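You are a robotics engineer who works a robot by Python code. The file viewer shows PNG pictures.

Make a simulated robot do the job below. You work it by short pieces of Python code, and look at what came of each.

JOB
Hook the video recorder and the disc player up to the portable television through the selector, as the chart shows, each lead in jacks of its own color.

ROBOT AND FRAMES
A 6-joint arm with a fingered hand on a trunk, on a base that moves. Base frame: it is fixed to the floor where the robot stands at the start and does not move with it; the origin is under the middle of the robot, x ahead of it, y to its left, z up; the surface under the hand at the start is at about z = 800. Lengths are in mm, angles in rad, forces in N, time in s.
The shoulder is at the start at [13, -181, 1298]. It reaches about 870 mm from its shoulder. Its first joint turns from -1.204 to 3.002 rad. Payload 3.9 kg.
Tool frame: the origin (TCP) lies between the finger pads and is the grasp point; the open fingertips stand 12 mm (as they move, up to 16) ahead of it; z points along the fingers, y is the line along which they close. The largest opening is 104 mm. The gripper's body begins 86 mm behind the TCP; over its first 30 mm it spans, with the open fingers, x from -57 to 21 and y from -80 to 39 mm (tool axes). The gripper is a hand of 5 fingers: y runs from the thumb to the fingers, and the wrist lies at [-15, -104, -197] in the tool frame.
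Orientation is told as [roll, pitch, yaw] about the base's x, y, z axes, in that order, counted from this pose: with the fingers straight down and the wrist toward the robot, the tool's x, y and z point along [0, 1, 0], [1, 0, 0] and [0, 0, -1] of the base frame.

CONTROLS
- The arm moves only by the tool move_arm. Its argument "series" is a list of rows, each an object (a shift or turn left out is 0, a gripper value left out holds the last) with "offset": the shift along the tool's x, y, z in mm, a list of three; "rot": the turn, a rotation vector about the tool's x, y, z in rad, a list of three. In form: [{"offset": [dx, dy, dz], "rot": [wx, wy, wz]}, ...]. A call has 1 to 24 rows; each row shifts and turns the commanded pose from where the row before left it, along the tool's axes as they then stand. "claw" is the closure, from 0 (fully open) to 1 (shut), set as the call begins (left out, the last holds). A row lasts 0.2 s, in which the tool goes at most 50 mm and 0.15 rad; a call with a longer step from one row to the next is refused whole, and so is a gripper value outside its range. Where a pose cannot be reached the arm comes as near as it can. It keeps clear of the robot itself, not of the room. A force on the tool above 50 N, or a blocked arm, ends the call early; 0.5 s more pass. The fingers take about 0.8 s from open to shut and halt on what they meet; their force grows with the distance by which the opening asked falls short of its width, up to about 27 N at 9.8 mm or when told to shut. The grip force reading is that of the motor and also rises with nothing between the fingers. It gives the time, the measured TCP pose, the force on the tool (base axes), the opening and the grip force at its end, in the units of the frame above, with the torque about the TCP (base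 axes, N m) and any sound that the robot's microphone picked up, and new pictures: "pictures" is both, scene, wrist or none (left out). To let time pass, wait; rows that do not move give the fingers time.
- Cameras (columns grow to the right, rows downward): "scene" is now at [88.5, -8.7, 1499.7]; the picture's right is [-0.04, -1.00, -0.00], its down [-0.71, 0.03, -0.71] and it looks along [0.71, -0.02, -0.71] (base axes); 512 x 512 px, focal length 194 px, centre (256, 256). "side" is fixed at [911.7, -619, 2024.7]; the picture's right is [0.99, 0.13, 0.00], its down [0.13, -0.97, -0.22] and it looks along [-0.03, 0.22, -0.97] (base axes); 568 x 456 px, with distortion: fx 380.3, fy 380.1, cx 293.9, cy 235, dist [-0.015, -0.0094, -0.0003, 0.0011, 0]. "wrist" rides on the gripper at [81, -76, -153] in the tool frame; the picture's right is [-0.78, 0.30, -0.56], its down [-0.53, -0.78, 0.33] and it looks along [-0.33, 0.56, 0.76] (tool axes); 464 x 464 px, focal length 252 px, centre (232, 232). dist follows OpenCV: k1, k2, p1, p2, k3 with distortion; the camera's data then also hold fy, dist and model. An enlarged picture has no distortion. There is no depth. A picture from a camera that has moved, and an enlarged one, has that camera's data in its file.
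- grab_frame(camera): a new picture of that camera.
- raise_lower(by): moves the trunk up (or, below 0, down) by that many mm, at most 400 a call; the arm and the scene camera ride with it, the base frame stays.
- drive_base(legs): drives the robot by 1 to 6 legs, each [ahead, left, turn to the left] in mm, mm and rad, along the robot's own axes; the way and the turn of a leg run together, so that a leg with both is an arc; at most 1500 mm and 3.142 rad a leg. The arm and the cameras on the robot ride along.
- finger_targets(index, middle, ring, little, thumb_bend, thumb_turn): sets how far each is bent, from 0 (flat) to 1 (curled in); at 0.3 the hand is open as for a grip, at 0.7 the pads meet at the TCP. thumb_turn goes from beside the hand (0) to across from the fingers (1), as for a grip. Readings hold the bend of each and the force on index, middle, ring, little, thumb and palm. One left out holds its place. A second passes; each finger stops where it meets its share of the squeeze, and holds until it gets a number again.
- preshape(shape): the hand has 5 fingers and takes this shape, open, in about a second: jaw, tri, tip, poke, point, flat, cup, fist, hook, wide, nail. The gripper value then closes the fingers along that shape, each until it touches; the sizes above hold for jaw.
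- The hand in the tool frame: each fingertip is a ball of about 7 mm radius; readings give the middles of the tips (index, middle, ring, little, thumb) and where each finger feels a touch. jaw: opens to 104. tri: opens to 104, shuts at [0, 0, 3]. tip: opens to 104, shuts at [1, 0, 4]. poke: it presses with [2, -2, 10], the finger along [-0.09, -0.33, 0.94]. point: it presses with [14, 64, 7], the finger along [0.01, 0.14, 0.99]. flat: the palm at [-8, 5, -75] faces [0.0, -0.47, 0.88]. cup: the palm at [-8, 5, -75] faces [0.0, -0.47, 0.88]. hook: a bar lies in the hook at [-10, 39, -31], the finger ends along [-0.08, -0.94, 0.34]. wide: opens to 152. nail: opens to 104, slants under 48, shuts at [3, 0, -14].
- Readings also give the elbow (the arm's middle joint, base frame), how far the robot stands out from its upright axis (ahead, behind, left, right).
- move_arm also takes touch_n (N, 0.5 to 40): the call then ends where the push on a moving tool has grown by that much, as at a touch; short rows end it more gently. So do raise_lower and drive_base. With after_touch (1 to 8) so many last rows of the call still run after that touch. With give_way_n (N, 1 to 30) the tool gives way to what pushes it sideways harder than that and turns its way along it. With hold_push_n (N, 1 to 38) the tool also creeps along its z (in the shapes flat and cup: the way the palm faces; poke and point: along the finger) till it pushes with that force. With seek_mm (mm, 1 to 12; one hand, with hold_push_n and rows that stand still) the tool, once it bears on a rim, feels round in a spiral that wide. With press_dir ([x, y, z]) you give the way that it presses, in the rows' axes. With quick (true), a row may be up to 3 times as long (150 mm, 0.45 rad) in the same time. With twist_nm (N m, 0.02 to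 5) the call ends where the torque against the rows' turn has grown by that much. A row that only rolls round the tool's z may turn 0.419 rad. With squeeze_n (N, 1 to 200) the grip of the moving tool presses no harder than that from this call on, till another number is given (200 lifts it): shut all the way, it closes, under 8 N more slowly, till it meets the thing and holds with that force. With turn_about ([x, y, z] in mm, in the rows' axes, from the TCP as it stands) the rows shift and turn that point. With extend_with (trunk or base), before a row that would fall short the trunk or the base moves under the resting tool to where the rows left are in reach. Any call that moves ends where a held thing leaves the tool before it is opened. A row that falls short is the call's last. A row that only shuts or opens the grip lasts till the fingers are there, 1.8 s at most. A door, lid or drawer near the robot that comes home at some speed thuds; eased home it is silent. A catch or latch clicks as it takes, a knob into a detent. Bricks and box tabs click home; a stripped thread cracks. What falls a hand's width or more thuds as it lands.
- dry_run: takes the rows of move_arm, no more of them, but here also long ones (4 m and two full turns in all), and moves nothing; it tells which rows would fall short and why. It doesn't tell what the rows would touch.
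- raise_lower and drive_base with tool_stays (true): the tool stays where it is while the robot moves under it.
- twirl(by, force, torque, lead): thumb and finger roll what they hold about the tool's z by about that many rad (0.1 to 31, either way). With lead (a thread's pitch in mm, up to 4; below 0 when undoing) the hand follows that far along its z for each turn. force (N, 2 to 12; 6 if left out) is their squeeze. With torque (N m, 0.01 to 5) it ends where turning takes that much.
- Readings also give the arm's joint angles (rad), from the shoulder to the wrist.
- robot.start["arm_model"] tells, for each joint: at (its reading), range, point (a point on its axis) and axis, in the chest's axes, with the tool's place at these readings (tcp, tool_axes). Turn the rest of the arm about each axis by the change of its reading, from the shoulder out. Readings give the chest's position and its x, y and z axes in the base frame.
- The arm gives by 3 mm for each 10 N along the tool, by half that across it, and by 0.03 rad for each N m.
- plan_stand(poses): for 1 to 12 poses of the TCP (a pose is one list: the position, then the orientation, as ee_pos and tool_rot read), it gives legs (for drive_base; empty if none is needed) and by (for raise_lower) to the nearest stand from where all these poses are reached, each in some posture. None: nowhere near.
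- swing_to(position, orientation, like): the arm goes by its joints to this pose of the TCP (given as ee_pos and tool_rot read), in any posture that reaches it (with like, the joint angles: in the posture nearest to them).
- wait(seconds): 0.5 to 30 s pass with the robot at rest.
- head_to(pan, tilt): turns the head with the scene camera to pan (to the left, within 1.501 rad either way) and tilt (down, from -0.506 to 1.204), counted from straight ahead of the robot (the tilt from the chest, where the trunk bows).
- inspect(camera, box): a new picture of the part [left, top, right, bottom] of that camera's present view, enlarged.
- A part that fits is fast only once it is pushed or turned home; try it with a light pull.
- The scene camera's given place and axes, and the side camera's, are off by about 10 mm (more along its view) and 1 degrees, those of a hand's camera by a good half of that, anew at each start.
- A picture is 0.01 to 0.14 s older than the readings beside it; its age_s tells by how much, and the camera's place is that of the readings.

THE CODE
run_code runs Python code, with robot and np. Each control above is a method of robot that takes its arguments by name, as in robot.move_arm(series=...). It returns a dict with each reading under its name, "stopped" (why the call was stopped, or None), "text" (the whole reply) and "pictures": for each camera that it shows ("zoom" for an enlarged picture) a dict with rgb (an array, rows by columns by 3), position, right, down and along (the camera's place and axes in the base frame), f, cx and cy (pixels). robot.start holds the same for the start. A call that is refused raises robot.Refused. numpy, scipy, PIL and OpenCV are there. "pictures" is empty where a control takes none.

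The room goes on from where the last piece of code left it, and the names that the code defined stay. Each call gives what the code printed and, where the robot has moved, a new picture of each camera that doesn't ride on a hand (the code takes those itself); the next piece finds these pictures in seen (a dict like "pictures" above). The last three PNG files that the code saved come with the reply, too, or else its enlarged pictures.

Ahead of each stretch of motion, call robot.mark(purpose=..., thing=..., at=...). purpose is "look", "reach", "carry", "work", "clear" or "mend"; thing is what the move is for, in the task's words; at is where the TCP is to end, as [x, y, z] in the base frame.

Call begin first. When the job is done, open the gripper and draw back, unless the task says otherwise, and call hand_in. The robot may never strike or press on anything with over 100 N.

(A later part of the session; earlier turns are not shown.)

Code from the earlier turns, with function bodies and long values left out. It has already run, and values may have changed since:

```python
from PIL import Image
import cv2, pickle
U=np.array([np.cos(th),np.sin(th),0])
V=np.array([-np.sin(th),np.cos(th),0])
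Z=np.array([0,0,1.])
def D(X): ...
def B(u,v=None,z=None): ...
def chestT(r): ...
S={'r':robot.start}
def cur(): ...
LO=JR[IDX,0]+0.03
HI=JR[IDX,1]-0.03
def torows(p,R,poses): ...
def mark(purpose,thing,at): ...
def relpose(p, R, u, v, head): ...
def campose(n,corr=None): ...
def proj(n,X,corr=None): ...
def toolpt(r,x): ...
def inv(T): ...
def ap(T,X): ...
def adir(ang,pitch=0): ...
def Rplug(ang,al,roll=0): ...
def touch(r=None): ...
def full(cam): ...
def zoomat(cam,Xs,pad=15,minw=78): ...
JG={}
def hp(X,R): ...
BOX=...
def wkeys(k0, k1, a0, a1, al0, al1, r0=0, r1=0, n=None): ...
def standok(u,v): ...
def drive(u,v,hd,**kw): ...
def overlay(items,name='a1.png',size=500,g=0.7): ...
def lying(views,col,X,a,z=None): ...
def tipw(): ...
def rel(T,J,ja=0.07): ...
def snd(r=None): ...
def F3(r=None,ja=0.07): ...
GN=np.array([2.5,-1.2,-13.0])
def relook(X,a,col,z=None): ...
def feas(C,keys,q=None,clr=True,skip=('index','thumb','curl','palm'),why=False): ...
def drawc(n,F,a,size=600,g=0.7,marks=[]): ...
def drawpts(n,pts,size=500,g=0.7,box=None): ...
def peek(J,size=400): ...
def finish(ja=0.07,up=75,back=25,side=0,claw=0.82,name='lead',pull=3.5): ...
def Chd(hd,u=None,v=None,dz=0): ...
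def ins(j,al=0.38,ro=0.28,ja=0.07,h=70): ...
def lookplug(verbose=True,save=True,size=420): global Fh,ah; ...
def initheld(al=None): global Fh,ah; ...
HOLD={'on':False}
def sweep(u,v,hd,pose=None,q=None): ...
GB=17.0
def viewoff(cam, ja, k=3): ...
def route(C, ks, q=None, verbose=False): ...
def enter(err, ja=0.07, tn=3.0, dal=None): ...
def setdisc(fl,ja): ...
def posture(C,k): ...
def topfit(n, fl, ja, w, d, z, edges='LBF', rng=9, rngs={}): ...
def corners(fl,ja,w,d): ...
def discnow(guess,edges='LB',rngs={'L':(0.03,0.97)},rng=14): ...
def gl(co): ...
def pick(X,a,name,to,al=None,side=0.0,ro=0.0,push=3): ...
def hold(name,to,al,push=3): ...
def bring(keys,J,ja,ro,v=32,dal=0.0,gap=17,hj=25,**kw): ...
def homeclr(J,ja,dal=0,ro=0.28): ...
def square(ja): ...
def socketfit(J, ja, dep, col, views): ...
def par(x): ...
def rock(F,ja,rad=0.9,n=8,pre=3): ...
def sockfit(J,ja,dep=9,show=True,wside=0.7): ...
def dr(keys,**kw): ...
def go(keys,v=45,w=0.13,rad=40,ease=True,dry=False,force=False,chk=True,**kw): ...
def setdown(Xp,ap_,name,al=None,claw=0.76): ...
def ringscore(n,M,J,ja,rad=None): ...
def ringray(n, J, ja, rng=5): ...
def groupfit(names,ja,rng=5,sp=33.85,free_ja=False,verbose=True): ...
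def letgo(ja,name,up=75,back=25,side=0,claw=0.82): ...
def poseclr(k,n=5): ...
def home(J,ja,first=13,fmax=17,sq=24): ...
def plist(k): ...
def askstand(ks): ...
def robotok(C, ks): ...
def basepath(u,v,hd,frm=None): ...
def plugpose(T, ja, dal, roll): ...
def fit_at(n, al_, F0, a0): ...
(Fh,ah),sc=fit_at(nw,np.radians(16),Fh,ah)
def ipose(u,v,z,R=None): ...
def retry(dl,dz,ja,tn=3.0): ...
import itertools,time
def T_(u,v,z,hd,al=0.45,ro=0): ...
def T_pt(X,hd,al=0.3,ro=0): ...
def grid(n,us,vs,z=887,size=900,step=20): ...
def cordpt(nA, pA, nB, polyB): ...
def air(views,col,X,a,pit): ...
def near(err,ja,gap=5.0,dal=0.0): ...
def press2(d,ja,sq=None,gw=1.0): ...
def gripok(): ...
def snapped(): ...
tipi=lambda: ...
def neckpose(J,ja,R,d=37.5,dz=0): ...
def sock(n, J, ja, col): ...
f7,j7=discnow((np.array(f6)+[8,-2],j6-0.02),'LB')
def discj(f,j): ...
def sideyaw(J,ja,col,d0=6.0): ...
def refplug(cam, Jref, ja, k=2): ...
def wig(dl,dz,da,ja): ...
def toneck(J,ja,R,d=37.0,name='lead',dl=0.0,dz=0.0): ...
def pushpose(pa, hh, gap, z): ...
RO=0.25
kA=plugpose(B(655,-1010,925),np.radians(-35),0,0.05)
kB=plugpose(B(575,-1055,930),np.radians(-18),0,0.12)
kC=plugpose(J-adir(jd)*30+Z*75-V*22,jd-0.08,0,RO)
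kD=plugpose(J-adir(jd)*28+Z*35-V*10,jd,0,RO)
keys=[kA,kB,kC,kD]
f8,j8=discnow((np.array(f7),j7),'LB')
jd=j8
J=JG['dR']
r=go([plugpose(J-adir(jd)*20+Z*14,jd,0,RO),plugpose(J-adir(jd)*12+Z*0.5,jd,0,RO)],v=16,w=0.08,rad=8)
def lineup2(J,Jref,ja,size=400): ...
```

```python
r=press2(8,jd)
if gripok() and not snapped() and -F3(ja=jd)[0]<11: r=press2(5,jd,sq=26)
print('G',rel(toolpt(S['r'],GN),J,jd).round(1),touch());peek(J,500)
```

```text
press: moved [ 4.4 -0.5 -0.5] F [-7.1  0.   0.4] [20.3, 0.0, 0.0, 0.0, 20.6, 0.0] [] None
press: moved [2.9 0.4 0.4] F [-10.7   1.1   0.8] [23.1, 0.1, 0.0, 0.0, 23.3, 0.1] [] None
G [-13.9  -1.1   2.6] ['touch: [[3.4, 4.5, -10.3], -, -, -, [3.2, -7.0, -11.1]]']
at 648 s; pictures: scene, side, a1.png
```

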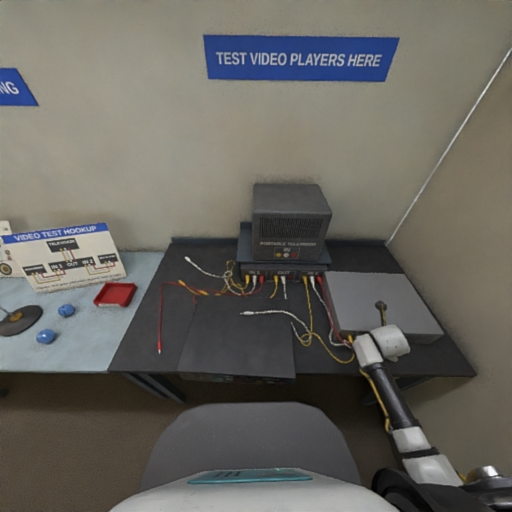

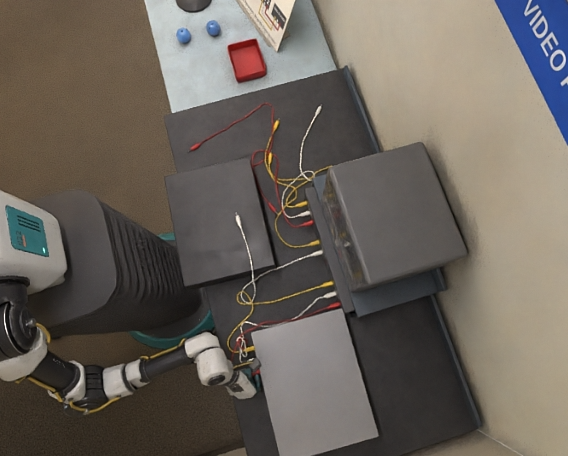

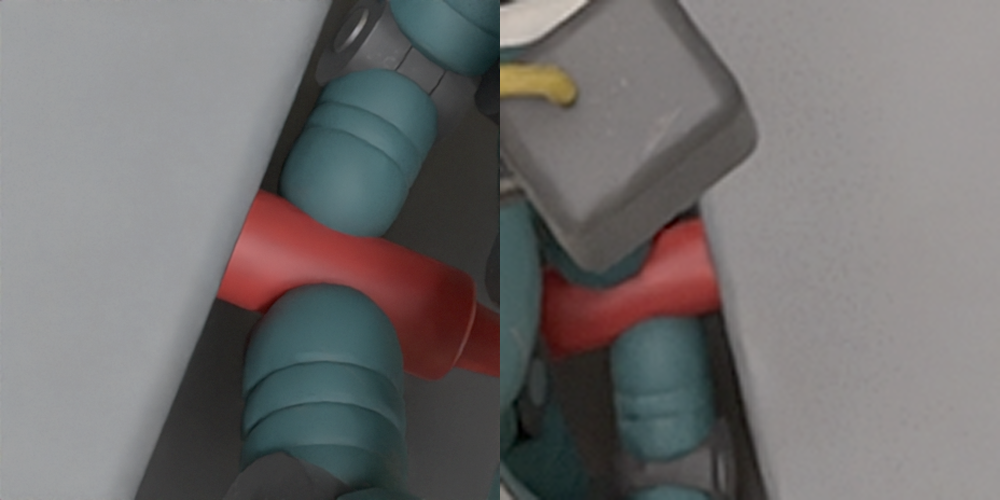

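```python
r=press2(4,jd,sq=27)
if gripok() and -F3(ja=jd)[0]<14: 
    s1=snapped();r=press2(2 if s1 else 3,jd)
print('G',rel(toolpt(S['r'],GN),J,jd).round(1),touch());peek(J,500)
```

```text
press: moved [1.8 0.4 0. ] F [-12.7   1.5   1.4] [23.8, 0.0, 0.0, 0.0, 24.2, 0.0] ['heard: snap'] None
press: moved [ 0.1 -0.1  0. ] F [-13.5   2.7   2.2] [23.5, 0.0, 0.1, 0.1, 24.9, 0.0] [] None
G [-12.1  -0.8   2.6] ['touch: [[2.8, 4.0, -11.0], -, -, -, [2.6, -6.8, -10.5]]']
at 650 s; pictures: scene, side, a1.png
```

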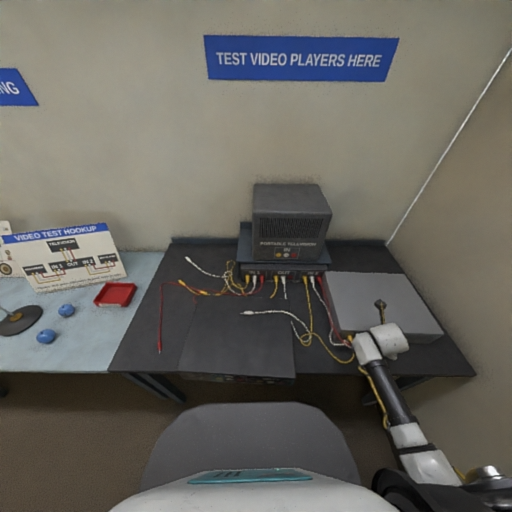

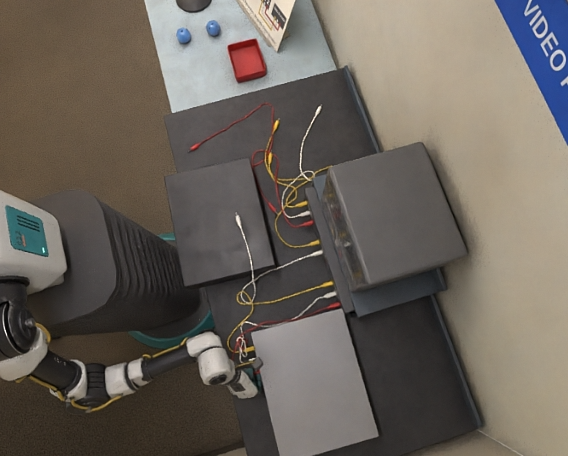

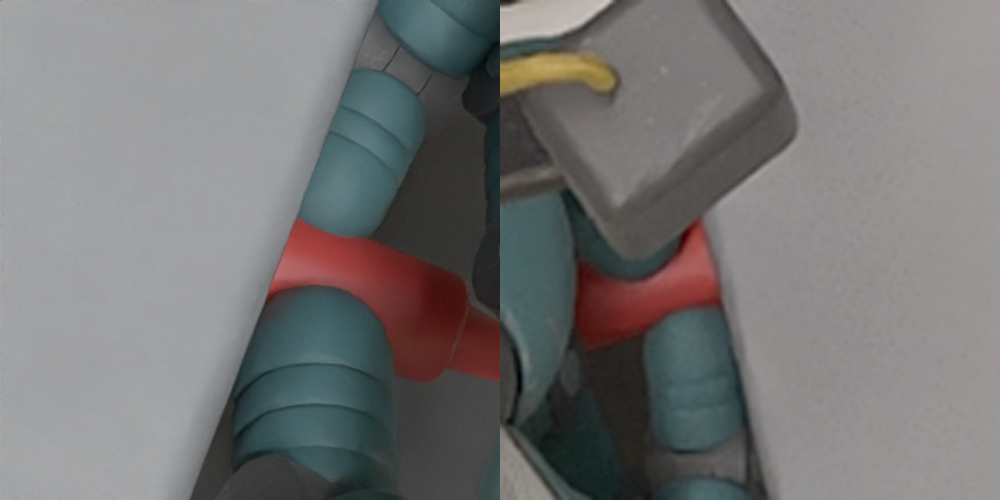

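```python
HOLD['on']=False
ok=finish(jd,up=60,back=32,side=15,claw=0.82,name='red lead',pull=4.5)
n=zoomat('wrist',[JG['dR']-adir(jd)*35,JG['dY']-adir(jd)*35,JG['dR'],JG['dY']],pad=12);n3=zoomat('scene',[JG['dW']],pad=20);n2=zoomat('side',[JG['dW']],pad=8)
Image.fromarray(np.hstack([drawpts(n,[],700),drawpts(n2,[],700)])).save('a1.png');print(rel(campose(n)[0],JG['dW'],jd).round())
```

```text
pull: F [ 1.9 -1.4 -1.6] moved [0.6 0.2 0.7] []
open gap 20.4 [0.0, 0.1, 0.1, 0.0, 0.0, 0.0] [ 0.  -0.8  0.2] []
[]
[-21.  10. 230.]
at 654 s; pictures: scene, side, a1.png
```

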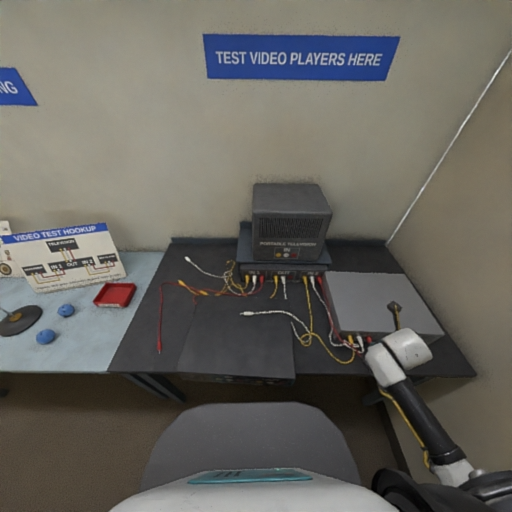

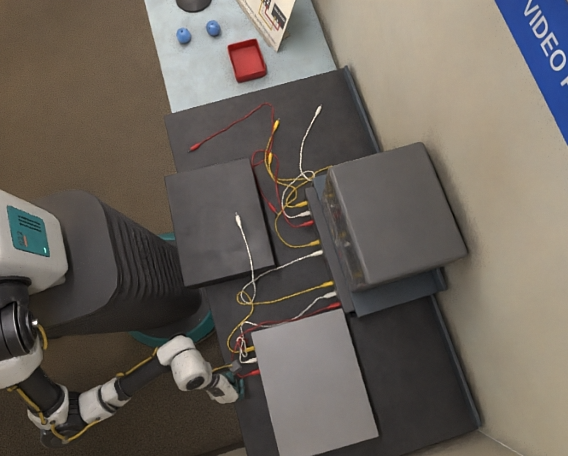

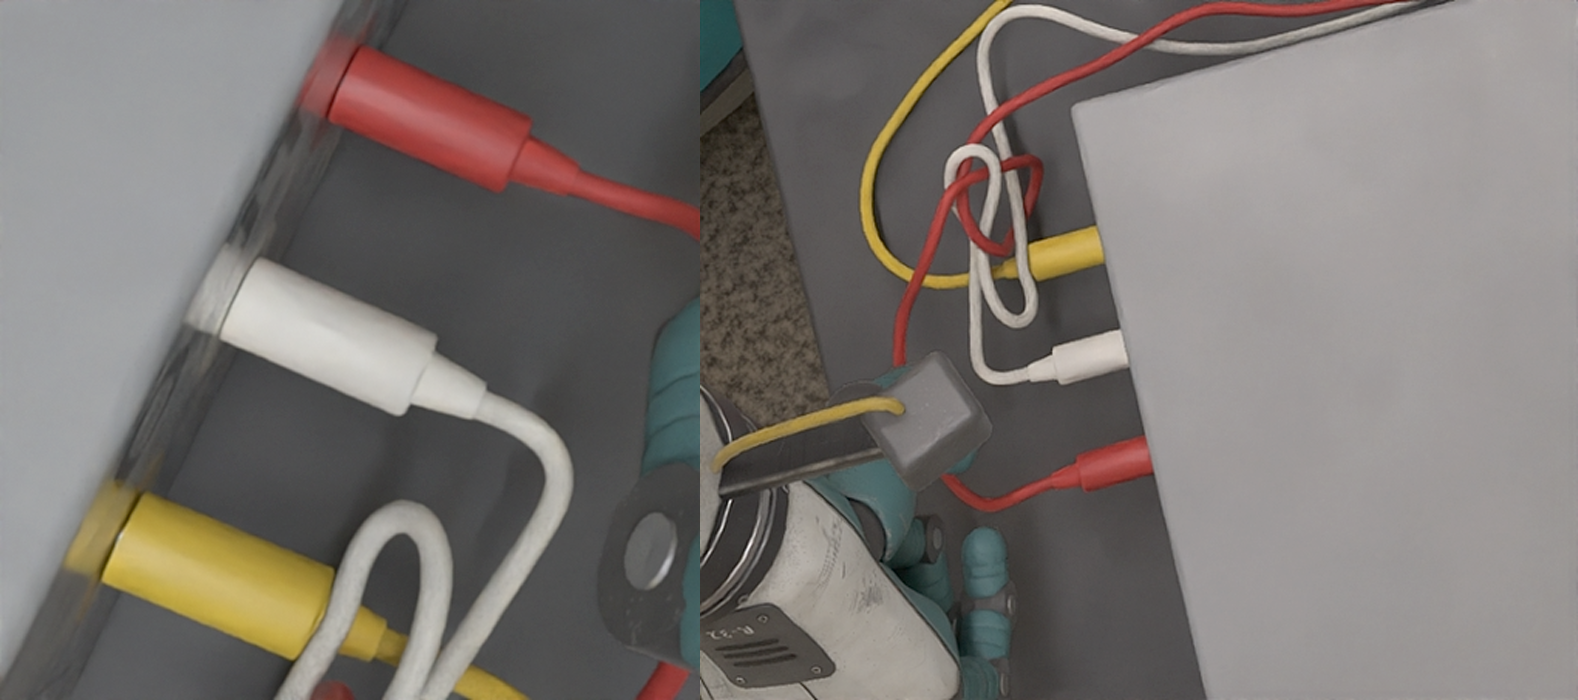

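```python
n2=zoomat('side',[B(400,-130,806),B(960,-130,806),B(850,-720,806),B(400,-720,806)],pad=2)
k_=grid(n2,(400,960),(-720,-120),z=806,size=1000,step=40)
n3=zoomat('scene',[B(560,-130,806),B(960,-130,806),B(850,-720,1000),B(560,-720,806)],pad=2)
Image.fromarray(drawpts(n3,[],1000)).save('a2.png')
```

```text
at 654 s; pictures: a1.png, a2.png
```

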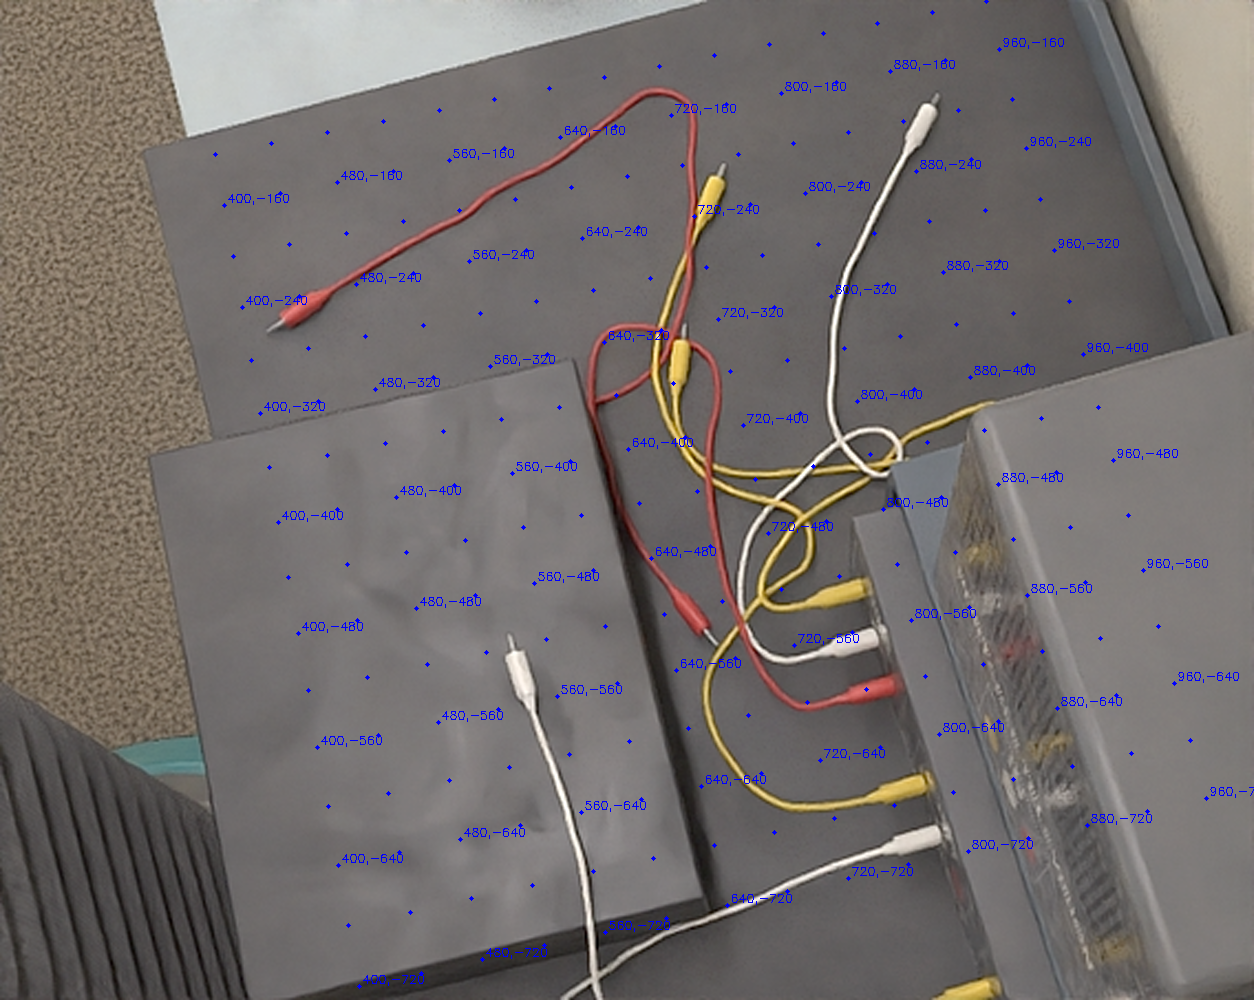

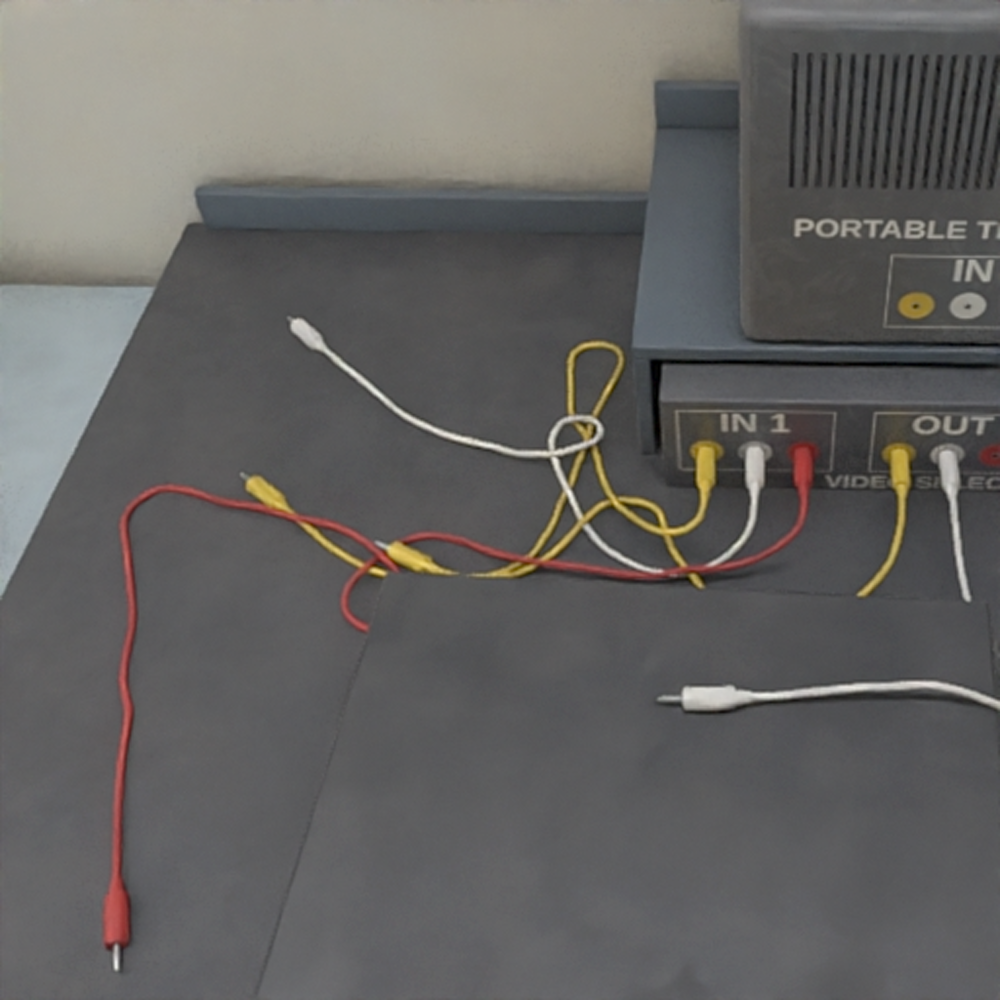

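```python
na=zoomat('side',[B(660,-340,810)],pad=5);nb=zoomat('side',[B(740,-480,820)],pad=5)
Image.fromarray(np.hstack([drawpts(na,[],760,box=(proj(na,B(670,-350,810)),150)),drawpts(nb,[],760,box=(proj(nb,B(750,-490,820)),190))])).save('a1.png')
nc=zoomat('scene',[B(690,-340,810)],pad=5);nd=zoomat('scene',[B(740,-500,830)],pad=5)
Image.fromarray(np.hstack([drawpts(nc,[],760),drawpts(nd,[],760)])).save('a2.png')
```

```text
at 654 s; pictures: a1.png, a2.png
```

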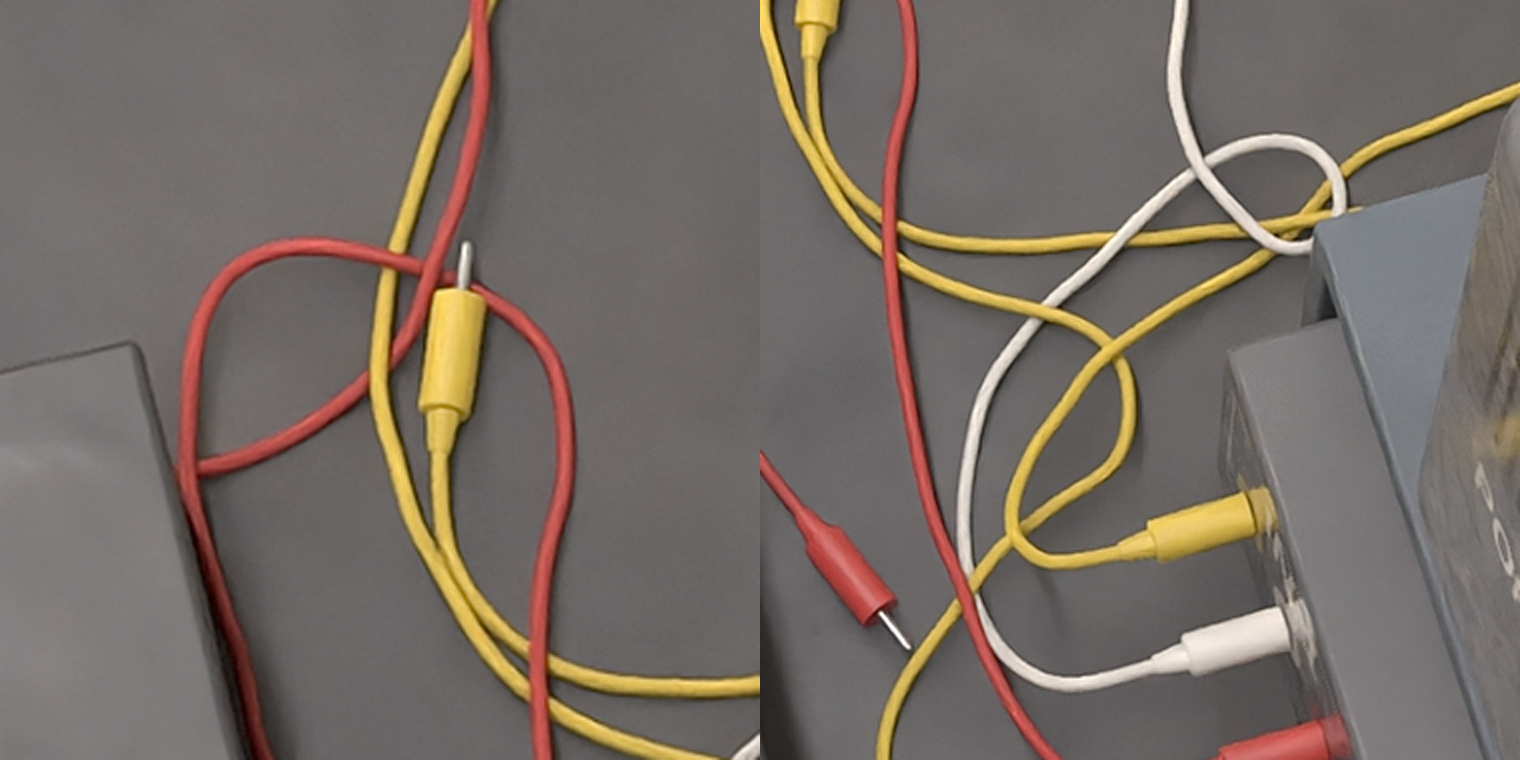

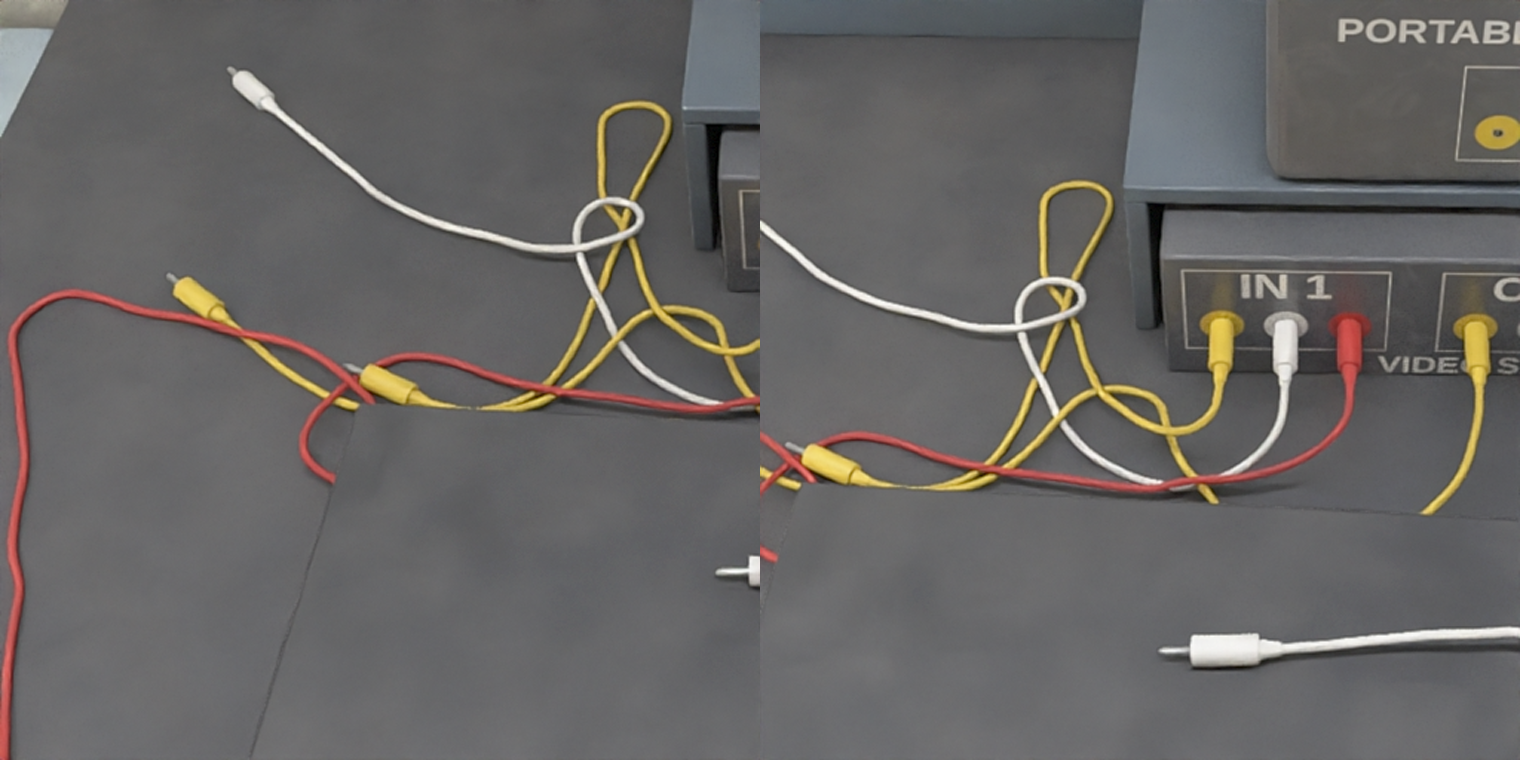

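```python
ZP0=806.2
n2=zoomat('side',[B(440,-245,806)],pad=8);n3=zoomat('scene',[B(440,-245,806)],pad=8)
X3,a3,s=lying([n2,n3],'r',B(440,-247,ZP0),np.radians(197),z=ZP0);print(D(X3).round(1),np.degrees(a3))
overlay([(n2,[(X3+GB*adir(a3),adir(a3))],[]),(n3,[(X3+GB*adir(a3),adir(a3))],[])],size=400)
print({k:D(v).round(1) for k,v in JG.items()});print(S['r']['trunk travel left (down, up)'],BOX['rec'],BOX['tv'],BOX['riser'])
t0=time.time();res=[]
for u,v,hd,dz in itertools.product((60,100,125),(-170,-245,-320,-400),(0.4,0.6,0.8,1.0),(0,-50,-100)):
    if not standok(u,v): continue
    C=Chd(hd,u,v,dz);res.append((feas(C,[hp(X3,Rplug(a3,0.45)),hp(X3+Z*100,Rplug(a3,0.45))],why=True),u,v,hd,dz))
for x in sorted(res,key=lambda x:-x[0][0])[:12]: print(x)
```

```text
[ 444.  -248.   806.2] 204.55196874458363
{'i1Y': array([ 769.4, -541.3,  841. ]), 'i1W': array([ 771.8, -575. ,  841. ]), 'i1R': array([ 774.1, -608.7,  841. ]), 'oY': array([ 778.9, -676.2,  841. ]), 'oW': array([ 781.2, -709.9,  841. ]), 'oR': array([ 783.6, -743.6,  841. ]), 'i2Y': array([ 788.3, -811. ,  841. ]), 'i2W': array([ 790.7, -844.8,  841. ]), 'i2R': array([ 793. , -878.5,  841. ]), 'tvY': array([ 810.5, -677.9,  954.5]), 'tvW': array([ 812.9, -711.7,  954.5]), 'tvR': array([ 815.2, -745.5,  954.5]), 'dY': array([ 519.4, -949. ,  840.7]), 'dW': array([ 520.7, -982.8,  840.7]), 'dR': array([  522. , -1016.6,   840.7]), 'dYf': array([ 508. , -957. ,  839.4]), 'dRf': array([  512.7, -1024.5,   839.4])}
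[-449.0, 8.0] {'o': array([ 457.57, -225.24,    0.  ]), 'a': array([0.94, 0.35, 0.  ]), 'b': array([ 0.35, -0.94,  0.  ]), 'lo': array([  0,   0, 800]), 'hi': array([275, 358, 895])} {'o': array([ 949.84, -253.19,    0.  ]), 'a': array([0.91, 0.41, 0.  ]), 'b': array([ 0.41, -0.91,  0.  ]), 'lo': array([  0,   0, 912]), 'hi': array([ 245,  290, 1170])} {'o': array([ 915.86, -181.53,    0.  ]), 'a': array([0.91, 0.41, 0.  ]), 'b': array([ 0.41, -0.91,  0.  ]), 'lo': array([  0,   0, 800]), 'hi': array([260, 440, 916])}
((0.4, 'wrist-rec'), 100, -400, 1.0, -50)
((0.39, 'lim'), 125, -400, 1.0, -50)
((0.38, 'wrist-rec'), 60, -245, 0.8, -100)
((0.38, 'wrist-rec'), 60, -320, 1.0, -50)
((0.38, 'wrist-rec'), 60, -400, 1.0, -50)
((0.37, 'wrist-rec'), 100, -245, 0.8, -50)
((0.37, 'wrist-rec'), 100, -400, 1.0, 0)
((0.37, 'wrist-rec'), 125, -320, 1.0, 0)
((0.37, 'wrist-rec'), 125, -400, 1.0, 0)
((0.36, 'wrist-rec'), 60, -245, 0.8, -50)
((0.36, 'wrist-rec'), 60, -320, 1.0, 0)
((0.36, 'wrist-rec'), 60, -400, 1.0, 0)
at 654 s; pictures: a1.png
```

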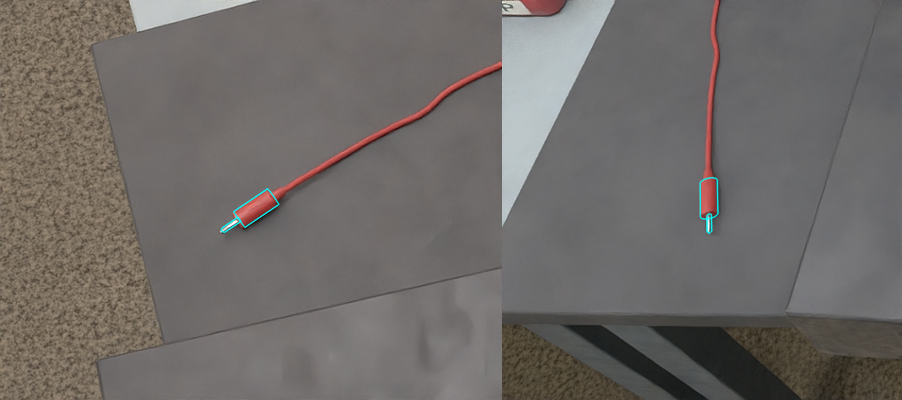

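```python
res=[]
for u,v,hd,dz in itertools.product((100,125),(-320,-400,-470,-545),(0,0.25,0.5,0.75,0.9,1.0,1.15),(0,-50,-100)):
    if not standok(u,v): continue
    C=Chd(hd,u,v,dz)
    s1=feas(C,[hp(X3,Rplug(a3,0.45)),hp(X3+Z*100,Rplug(a3,0.45))],why=True)
    s2=[feas(C,ins('oR',al,0.25),why=True,clr=False) for al in (0.25,0.42)]
    s3=[feas(C,ins(j,0.55,ro,h=40),why=True,clr=False) for j,ro in (('tvY',0),('tvR',0.25))]
    res.append((min(s1[0],s2[0][0],s2[1][0]),min(s2[0][0],s2[1][0],s3[0][0],s3[1][0]),u,v,hd,dz,s1,s2,s3))
for x in sorted(res,key=lambda x:-x[0])[:8]: print(x[2:])
print()
for x in sorted(res,key=lambda x:-x[1])[:8]: print(x[2:])
```

```text
(100, -545, 0.75, 0, (0.21, 'lim'), [(0.41, 'lim'), (0.36, 'lim')], [(0.22, 'lim'), (0.03, 'lim')])
(125, -545, 0.75, 0, (0.18, 'lim'), [(0.42, 'lim'), (0.27, 'lim')], [(0.17, 'lim'), (-1, 'start')])
(100, -470, 0.5, 0, (0.08, 'lim'), [(0.43, 'lim'), (0.55, 'lim')], [(0.42, 'lim'), (0.48, 'lim')])
(100, -545, 0.75, -50, (0.08, 'lim'), [(0.37, 'lim'), (0.16, 'lim')], [(0.09, 'lim'), (-1, 'start')])
(125, -470, 0.5, 0, (0.03, 'lim'), [(0.4, 'lim'), (0.53, 'lim')], [(0.37, 'lim'), (0.46, 'lim')])
(100, -320, 0, 0, (-1, 'start'), [(-1, 'path'), (-1, 'path')], [(0.15, 'lim'), (-1, 'path')])
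(100, -320, 0, -50, (-1, 'start'), [(-1, 'path'), (-1, 'path')], [(0.37, 'lim'), (0.16, 'lim')])
(100, -320, 0, -100, (-1, 'start'), [(-1, 'path'), (0.04, 'lim')], [(0.46, 'lim'), (0.34, 'lim')])

(100, -400, 0.5, 0, (-1, 'path'), [(0.51, 'lim'), (0.65, 'lim')], [(0.46, 'lim'), (0.64, 'lim')])
(100, -470, 0.5, 0, (0.08, 'lim'), [(0.43, 'lim'), (0.55, 'lim')], [(0.42, 'lim'), (0.48, 'lim')])
(125, -400, 0.5, 0, (-1, 'path'), [(0.54, 'lim'), (0.67, 'lim')], [(0.41, 'lim'), (0.47, 'lim')])
(125, -470, 0.25, 0, (-1, 'start'), [(0.41, 'lim'), (0.56, 'lim')], [(0.43, 'lim'), (0.5, 'lim')])
(125, -320, 0.25, -50, (-1, 'start'), [(0.4, 'lim'), (0.59, 'lim')], [(0.5, 'lim'), (0.56, 'lim')])
(125, -400, 0.25, -50, (-1, 'start'), [(0.38, 'lim'), (0.5, 'lim')], [(0.46, 'lim'), (0.43, 'lim')])
(100, -320, 0.25, -100, (-1, 'start'), [(0.37, 'lim'), (0.52, 'lim')], [(0.44, 'lim'), (0.47, 'lim')])
(100, -470, 0.25, -50, (-1, 'start'), [(0.37, 'lim'), (0.48, 'lim')], [(0.44, 'lim'), (0.43, 'lim')])
at 654 s; pictures: none, as the robot has not moved
```

```python
print(LO,HI)
HOLD['on']=False;initheld(0.42);Jo=JG['oR']
def carry3(mid,hm):
    k0=hp(X3,Rplug(a3,0.45));up=hp(X3+Z*150,Rplug(a3-0.15,0.45));m=hp(mid,Rplug(hm,0.45));tg=plugpose(Jo-adir(0.07)*25+Z*105,0.07,0,0.25)
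    return [k0,hp(X3+Z*50,Rplug(a3,0.45)),up]+wkeys(up,m,a3-0.15,hm,0.45,0.45)+wkeys(m,tg,hm,0.07,0.45,0.42,0,0.25)+[plugpose(Jo-adir(0.07)*17,0.07,0,0.25)]
res=[]
for u,v,hd,dz in itertools.product((80,100,120),(-470,-510,-545),(0.55,0.65,0.75),(0,)):
    if not standok(u,v): continue
    C=Chd(hd,u,v,dz);s1=feas(C,[hp(X3,Rplug(a3,0.45)),hp(X3+Z*100,Rplug(a3,0.45))],why=True)
    s2=min(feas(C,ins('oR',al,0.25),why=True,clr=False) for al in (0.25,0.42));s3=min(feas(C,ins(j,0.55,ro,h=40),why=True,clr=False) for j,ro in (('tvY',0),('tvR',0.25)))
    res.append((min(s1[0],s2[0]),u,v,hd,dz,s1,s2,s3))
for x in sorted(res,key=lambda x:-x[0])[:6]:
    print(x[1:]);C=Chd(x[3],x[1],x[2],x[4])
    for mid,hm in [(B(600,-420,990),1.9),(B(650,-450,1000),1.6),(B(640,-520,990),1.3)]: print('    ',route(C,carry3(mid,hm)))
```

```text
[-1.12 -0.37  0.06 -2.83 -1.98 -2.97] [2.94 2.54 2.48 2.83 1.98 2.97]
(100, -545, 0.75, 0, (0.21, 'lim'), (0.36, 'lim'), (0.03, 'lim'))
     (0, np.float64(0.16), np.float64(0.2), ('wrist', 'rec'), 45)
     (0, np.float64(0.17), np.float64(0.2), ('wrist', 'rec'), 45)
     (0, np.float64(0.17), np.float64(0.2), ('wrist', 'rec'), 45)
(120, -545, 0.75, 0, (0.19, 'lim'), (0.29, 'lim'), (-1, 'start'))
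     (0, np.float64(0.15), np.float64(0.17), ('wrist', 'rec'), 45)
     (0, np.float64(0.15), np.float64(0.17), ('wrist', 'rec'), 45)
     (0, np.float64(0.15), np.float64(0.17), ('wrist', 'rec'), 46)
(80, -510, 0.75, 0, (0.16, 'lim'), (0.34, 'lim'), (-1, 'start'))
     (0, np.float64(0.13), np.float64(0.15), ('wrist', 'rec'), 45)
     (0, np.float64(0.13), np.float64(0.15), ('wrist', 'rec'), 45)
     (0, np.float64(0.14), np.float64(0.12), ('wrist', 'rec'), 45)
(100, -510, 0.65, 0, (0.14, 'lim'), (0.41, 'lim'), (0.3, 'lim'))
     (0, np.float64(0.1), np.float64(0.24), ('wrist', 'rec'), 45)
     (0, np.float64(0.1), np.float64(0.24), ('wrist', 'rec'), 45)
     (0, np.float64(0.1), np.float64(0.24), ('wrist', 'rec'), 45)
(100, -510, 0.75, 0, (0.14, 'lim'), (0.24, 'lim'), (-1, 'start'))
     (np.float64(2.0), np.float64(0.03), np.float64(0.0), ('wrist', 'rec'), 45)
     (np.float64(1.9), np.float64(0.03), np.float64(0.0), ('wrist', 'rec'), 45)
     (np.float64(3.1), np.float64(0.03), np.float64(0.0), ('wrist', 'rec'), 45)
(120, -510, 0.65, 0, (0.12, 'lim'), (0.4, 'lim'), (0.26, 'lim'))
     (0, np.float64(0.08), np.float64(0.28), ('wrist', 'rec'), 45)
     (0, np.float64(0.08), np.float64(0.28), ('wrist', 'rec'), 45)
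     (0, np.float64(0.08), np.float64(0.28), ('wrist', 'rec'), 45)
at 654 s; pictures: none, as the robot has not moved
```

```python
ST=(100,-545,0.70);C=Chd(ST[2],ST[0],ST[1],0)
kT=T_(560,-470,1030,110);kH=[T_(470,-300,990,175),hp(X3+Z*90,Rplug(a3,0.45)),hp(X3+Z*40,Rplug(a3,0.45))]
know=relpose(*kT,*ST);print(D(know[0]).round())
p,R=cur();k1=[(p+Z*70+U*10,R),know]
o=go(k1,dry=True);print(basepath(*ST),sweep(*ST,pose=know,q=o[1][-1]))
print(route(C,[kT]+kH+carry3(B(620,-430,990),1.8),q=o[1][-1],verbose=True))
M=chestT(S['r'])@inv(C);tf=lambda ks:[(ap(M,k[0]),M[:3,:3]@k[1]) for k in ks]
print(dr(k1+tf(kH+[hp(X3,Rplug(a3,0.45))])))
print(dr(k1+tf(kH[:1]+carry3(B(620,-430,990),1.8)[2:])))
```

```text
[ 530. -815. 1017.]
  robot: ok
n 13 err 0 margin 0.15 maxdq 0.15 end [-0.14  0.38  0.    2.36  0.35 -1.39  0.8 ] | clear []
  min cone 0.18
(243, 274) (109, ('upper', 'rec'), np.float64(1.0))
n 47 err 0 margin 0.17 maxdq 0.3 end [-0.06  0.59  0.    1.42  0.04 -1.35  2.42] | clear [('curl-desk', 13, 14), ('thumb-desk', 16, 14), ('index-desk', 17, 14)]
(0, np.float64(0.16), np.float64(0.2), ('wrist', 'rec'), 35)
ok
would fall short: row 10, 11, 12 (row 10: the arm would meet the robot's body; short by 44.0 mm and 0.192 rad; another posture of the arm reaches the last pose; with exte
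at 654 s; pictures: scene, side
```

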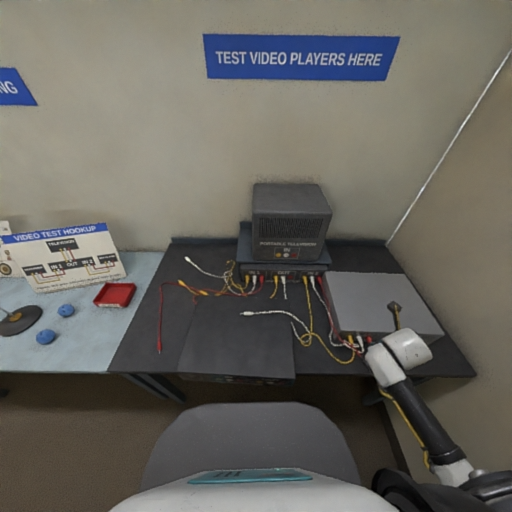

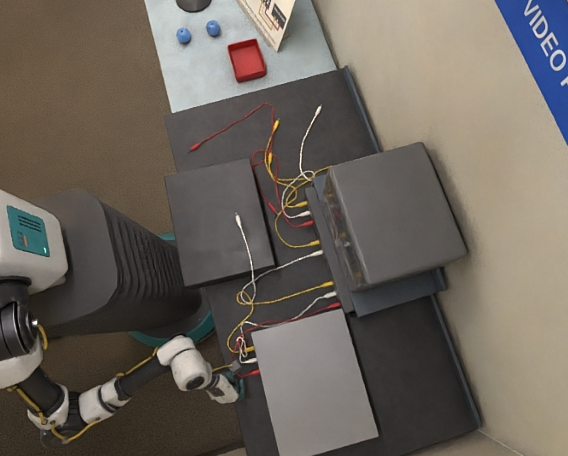

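```python
def carry4():
    tg=plugpose(Jo-adir(0.07)*25+Z*105,0.07,0,0.25);m=T_(640,-450,985,100)
    return [hp(X3+Z*45,Rplug(a3,0.45)),T_(490,-255,915,190),T_(560,-300,965,160),T_(615,-370,985,130),m]+wkeys(m,tg,np.radians(100),0.07,0.45,0.42,0,0.25)+[plugpose(Jo-adir(0.07)*17,0.07,0,0.25)]
kH=[T_(560,-330,990,155),T_(480,-260,915,192),hp(X3+Z*40,Rplug(a3,0.45))]
print(route(C,[kT]+kH+[hp(X3,Rplug(a3,0.45))]+carry4(),q=o[1][-1],verbose=True))
def drl(keys):
    # dry run of long rows, one for each key
    p,R=cur();t=robot.dry_run(series=torows(p,R,keys))['text'].split('\n')[0];return 'ok' if t.startswith('every') else t[:200]
print(drl(k1+tf(kH+[hp(X3,Rplug(a3,0.45))]+carry4())))
```

```text
n 45 err 0 margin 0.19 maxdq 0.31 end [-0.06  0.59  0.    1.42  0.04 -1.35  2.42] | clear [('curl-desk', 16, 13), ('thumb-desk', 18, 13), ('index-desk', 19, 13)]
(0, np.float64(0.16), np.float64(0.21), ('wrist', 'rec'), 36)
ok
at 654 s; pictures: scene, side
```

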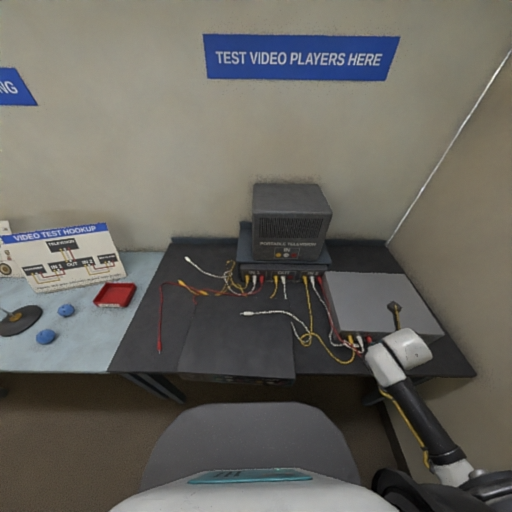

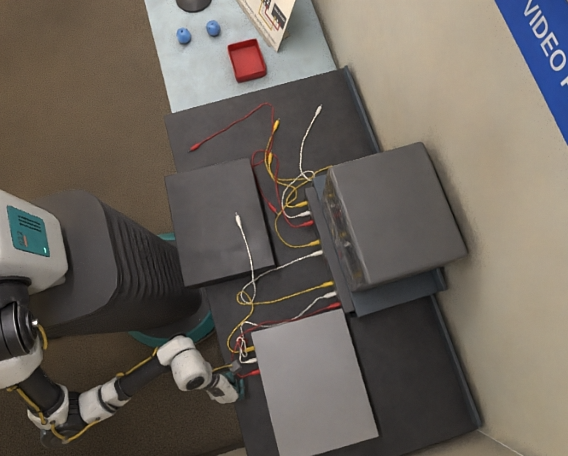

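```python
mark('reach','red lead',hp(X3,Rplug(a3,0.45))[0])
r=go(k1,v=48,rad=40,claw=0.79);print(r['force'])
drive(*ST)
o=go(kH+[hp(X3,Rplug(a3,0.45))]+carry4(),dry=True);print(drl(kH+[hp(X3,Rplug(a3,0.45))]+carry4()))
if dr(kH)=='ok':
    r=go(kH,v=45,rad=35);print(r['force'],snd())
    X3b,a3b=relook(X3,a3,'r')
    n=zoomat('wrist',[B(520,-355,806),B(690,-330,806)],pad=40);Image.fromarray(drawpts(n,[],600)).save('a2.png')
```

```text
[0.0, 0.8, -0.2]
base [ 104. -548.] 0.7 None
  robot: ok
n 45 err 0 margin 0.19 maxdq 0.3 end [-0.05  0.58  0.    1.42  0.04 -1.35  2.41] | clear [('curl-desk', 19, 13), ('thumb-desk', 22, 13), ('index-desk', 22, 13)]
  min cone 0.22
ok
[0.2, 0.2, -0.4] []
plug [ 447.  -248.4  806.2] 204.9 shift [-2.5  1.7  0. ] score 250
at 664 s; pictures: scene, side, a1.png, a2.png
```

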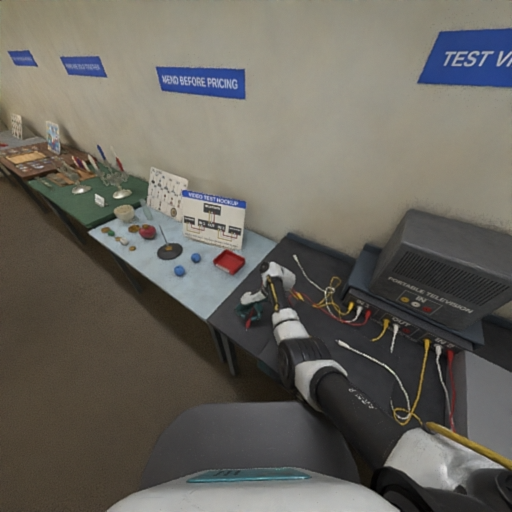

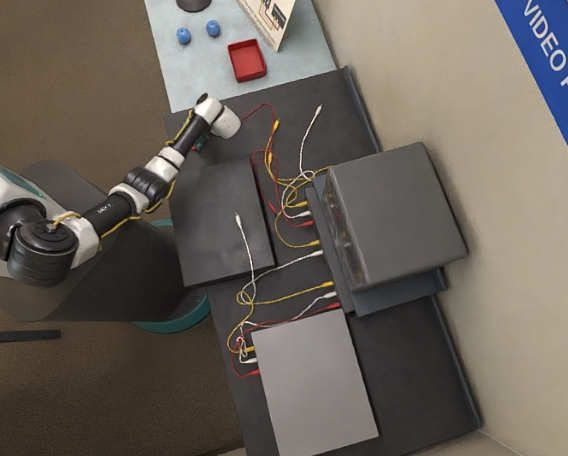

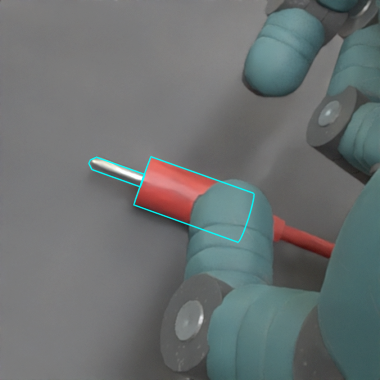

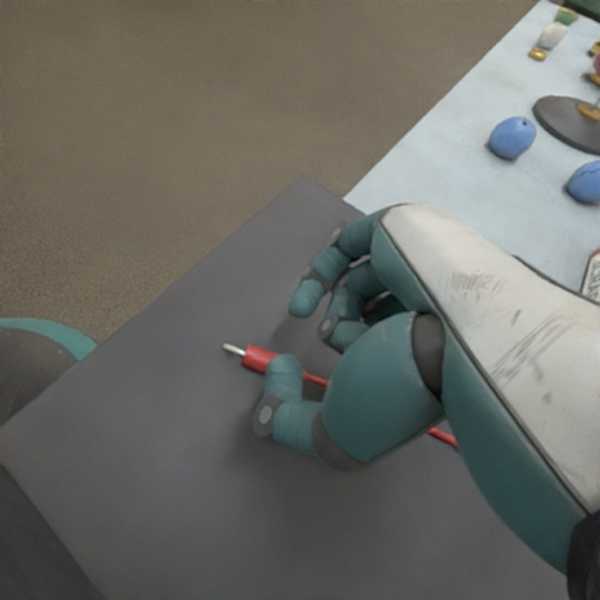

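```python
ok=pick(X3b-adir(a3b)*0.5,a3b,'red lead',plugpose(Jo,0.07,0,0.25)[0],al=0.46);print(ok)
```

```text
down G [ 446.9 -248.   806.9] [ 0.5 -0.4  0.7] [0.0, -0.9, 2.7] ['touch: [[-3.0, 20.3, -7.7], -, -, -, [-0.6, -21.0, -8.6]]']
shut G [ 445.7 -247.6  806.5] gap 9.1 [3.8, 0.0, 0.1, 0.1, 4.0, 0.0] ['touch: [[3.3, 5.3, -13.5], -, -, -, [1.9, -8.0, -14.4]]'] [0.0, 1.2, 1.4]
lifted [8.9, 0.1, 0.1, 0.0, 8.7, 0.0] ['touch: [[5.3, 4.2, -12.2], -, -, -, [3.9, -8.3, -13.2]]']
held [20.4]: ahead 18.1 off [-1.3  0.2  2.9] al 23.9 yaw -5.5
True
at 668 s; pictures: scene, side, a1.png
```

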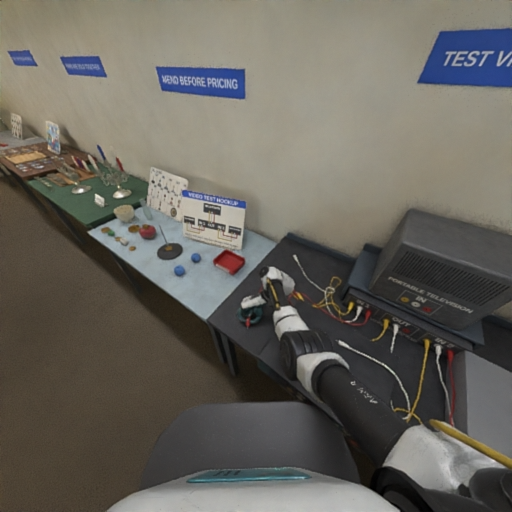

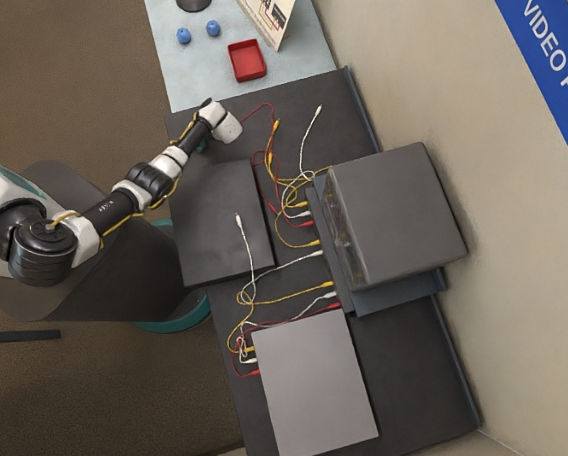

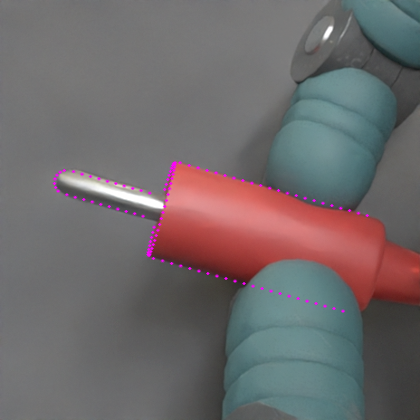

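```python
J=JG['oR'];ja=0.07;RO=0.25
keys=carry4()[:-1]
o=go(keys,dry=True)
if dr(keys)=='ok':
    r=go(keys,v=32,w=0.11,rad=30);print(r['force'],r['finger forces'],snd())
    nw=lookplug(save=False);p,R=cur()
    n2=zoomat('side',[B(500,-200,850),B(830,-800,890),B(830,-200,850)],pad=5);nw2=full('wrist')
    Image.fromarray(np.hstack([drawc(nw,p+R@Fh,R@ah,600),drawpts(n2,[],600),drawpts(nw2,[],600)])).save('a1.png')
```

```text
robot: ok
n 29 err 0 margin 0.2 maxdq 0.21 end [-0.13  0.81  0.    1.77  0.26 -1.62  2.51] | clear []
  min cone 0.22
[-0.1, 0.4, -0.2] [8.2, 0.1, 0.0, 0.1, 8.2, 0.0] []
held [22.2]: ahead 19.4 off [-0.9 -0.5  3.4] al 14.9 yaw 1.5
at 677 s; pictures: scene, side, a1.png
```

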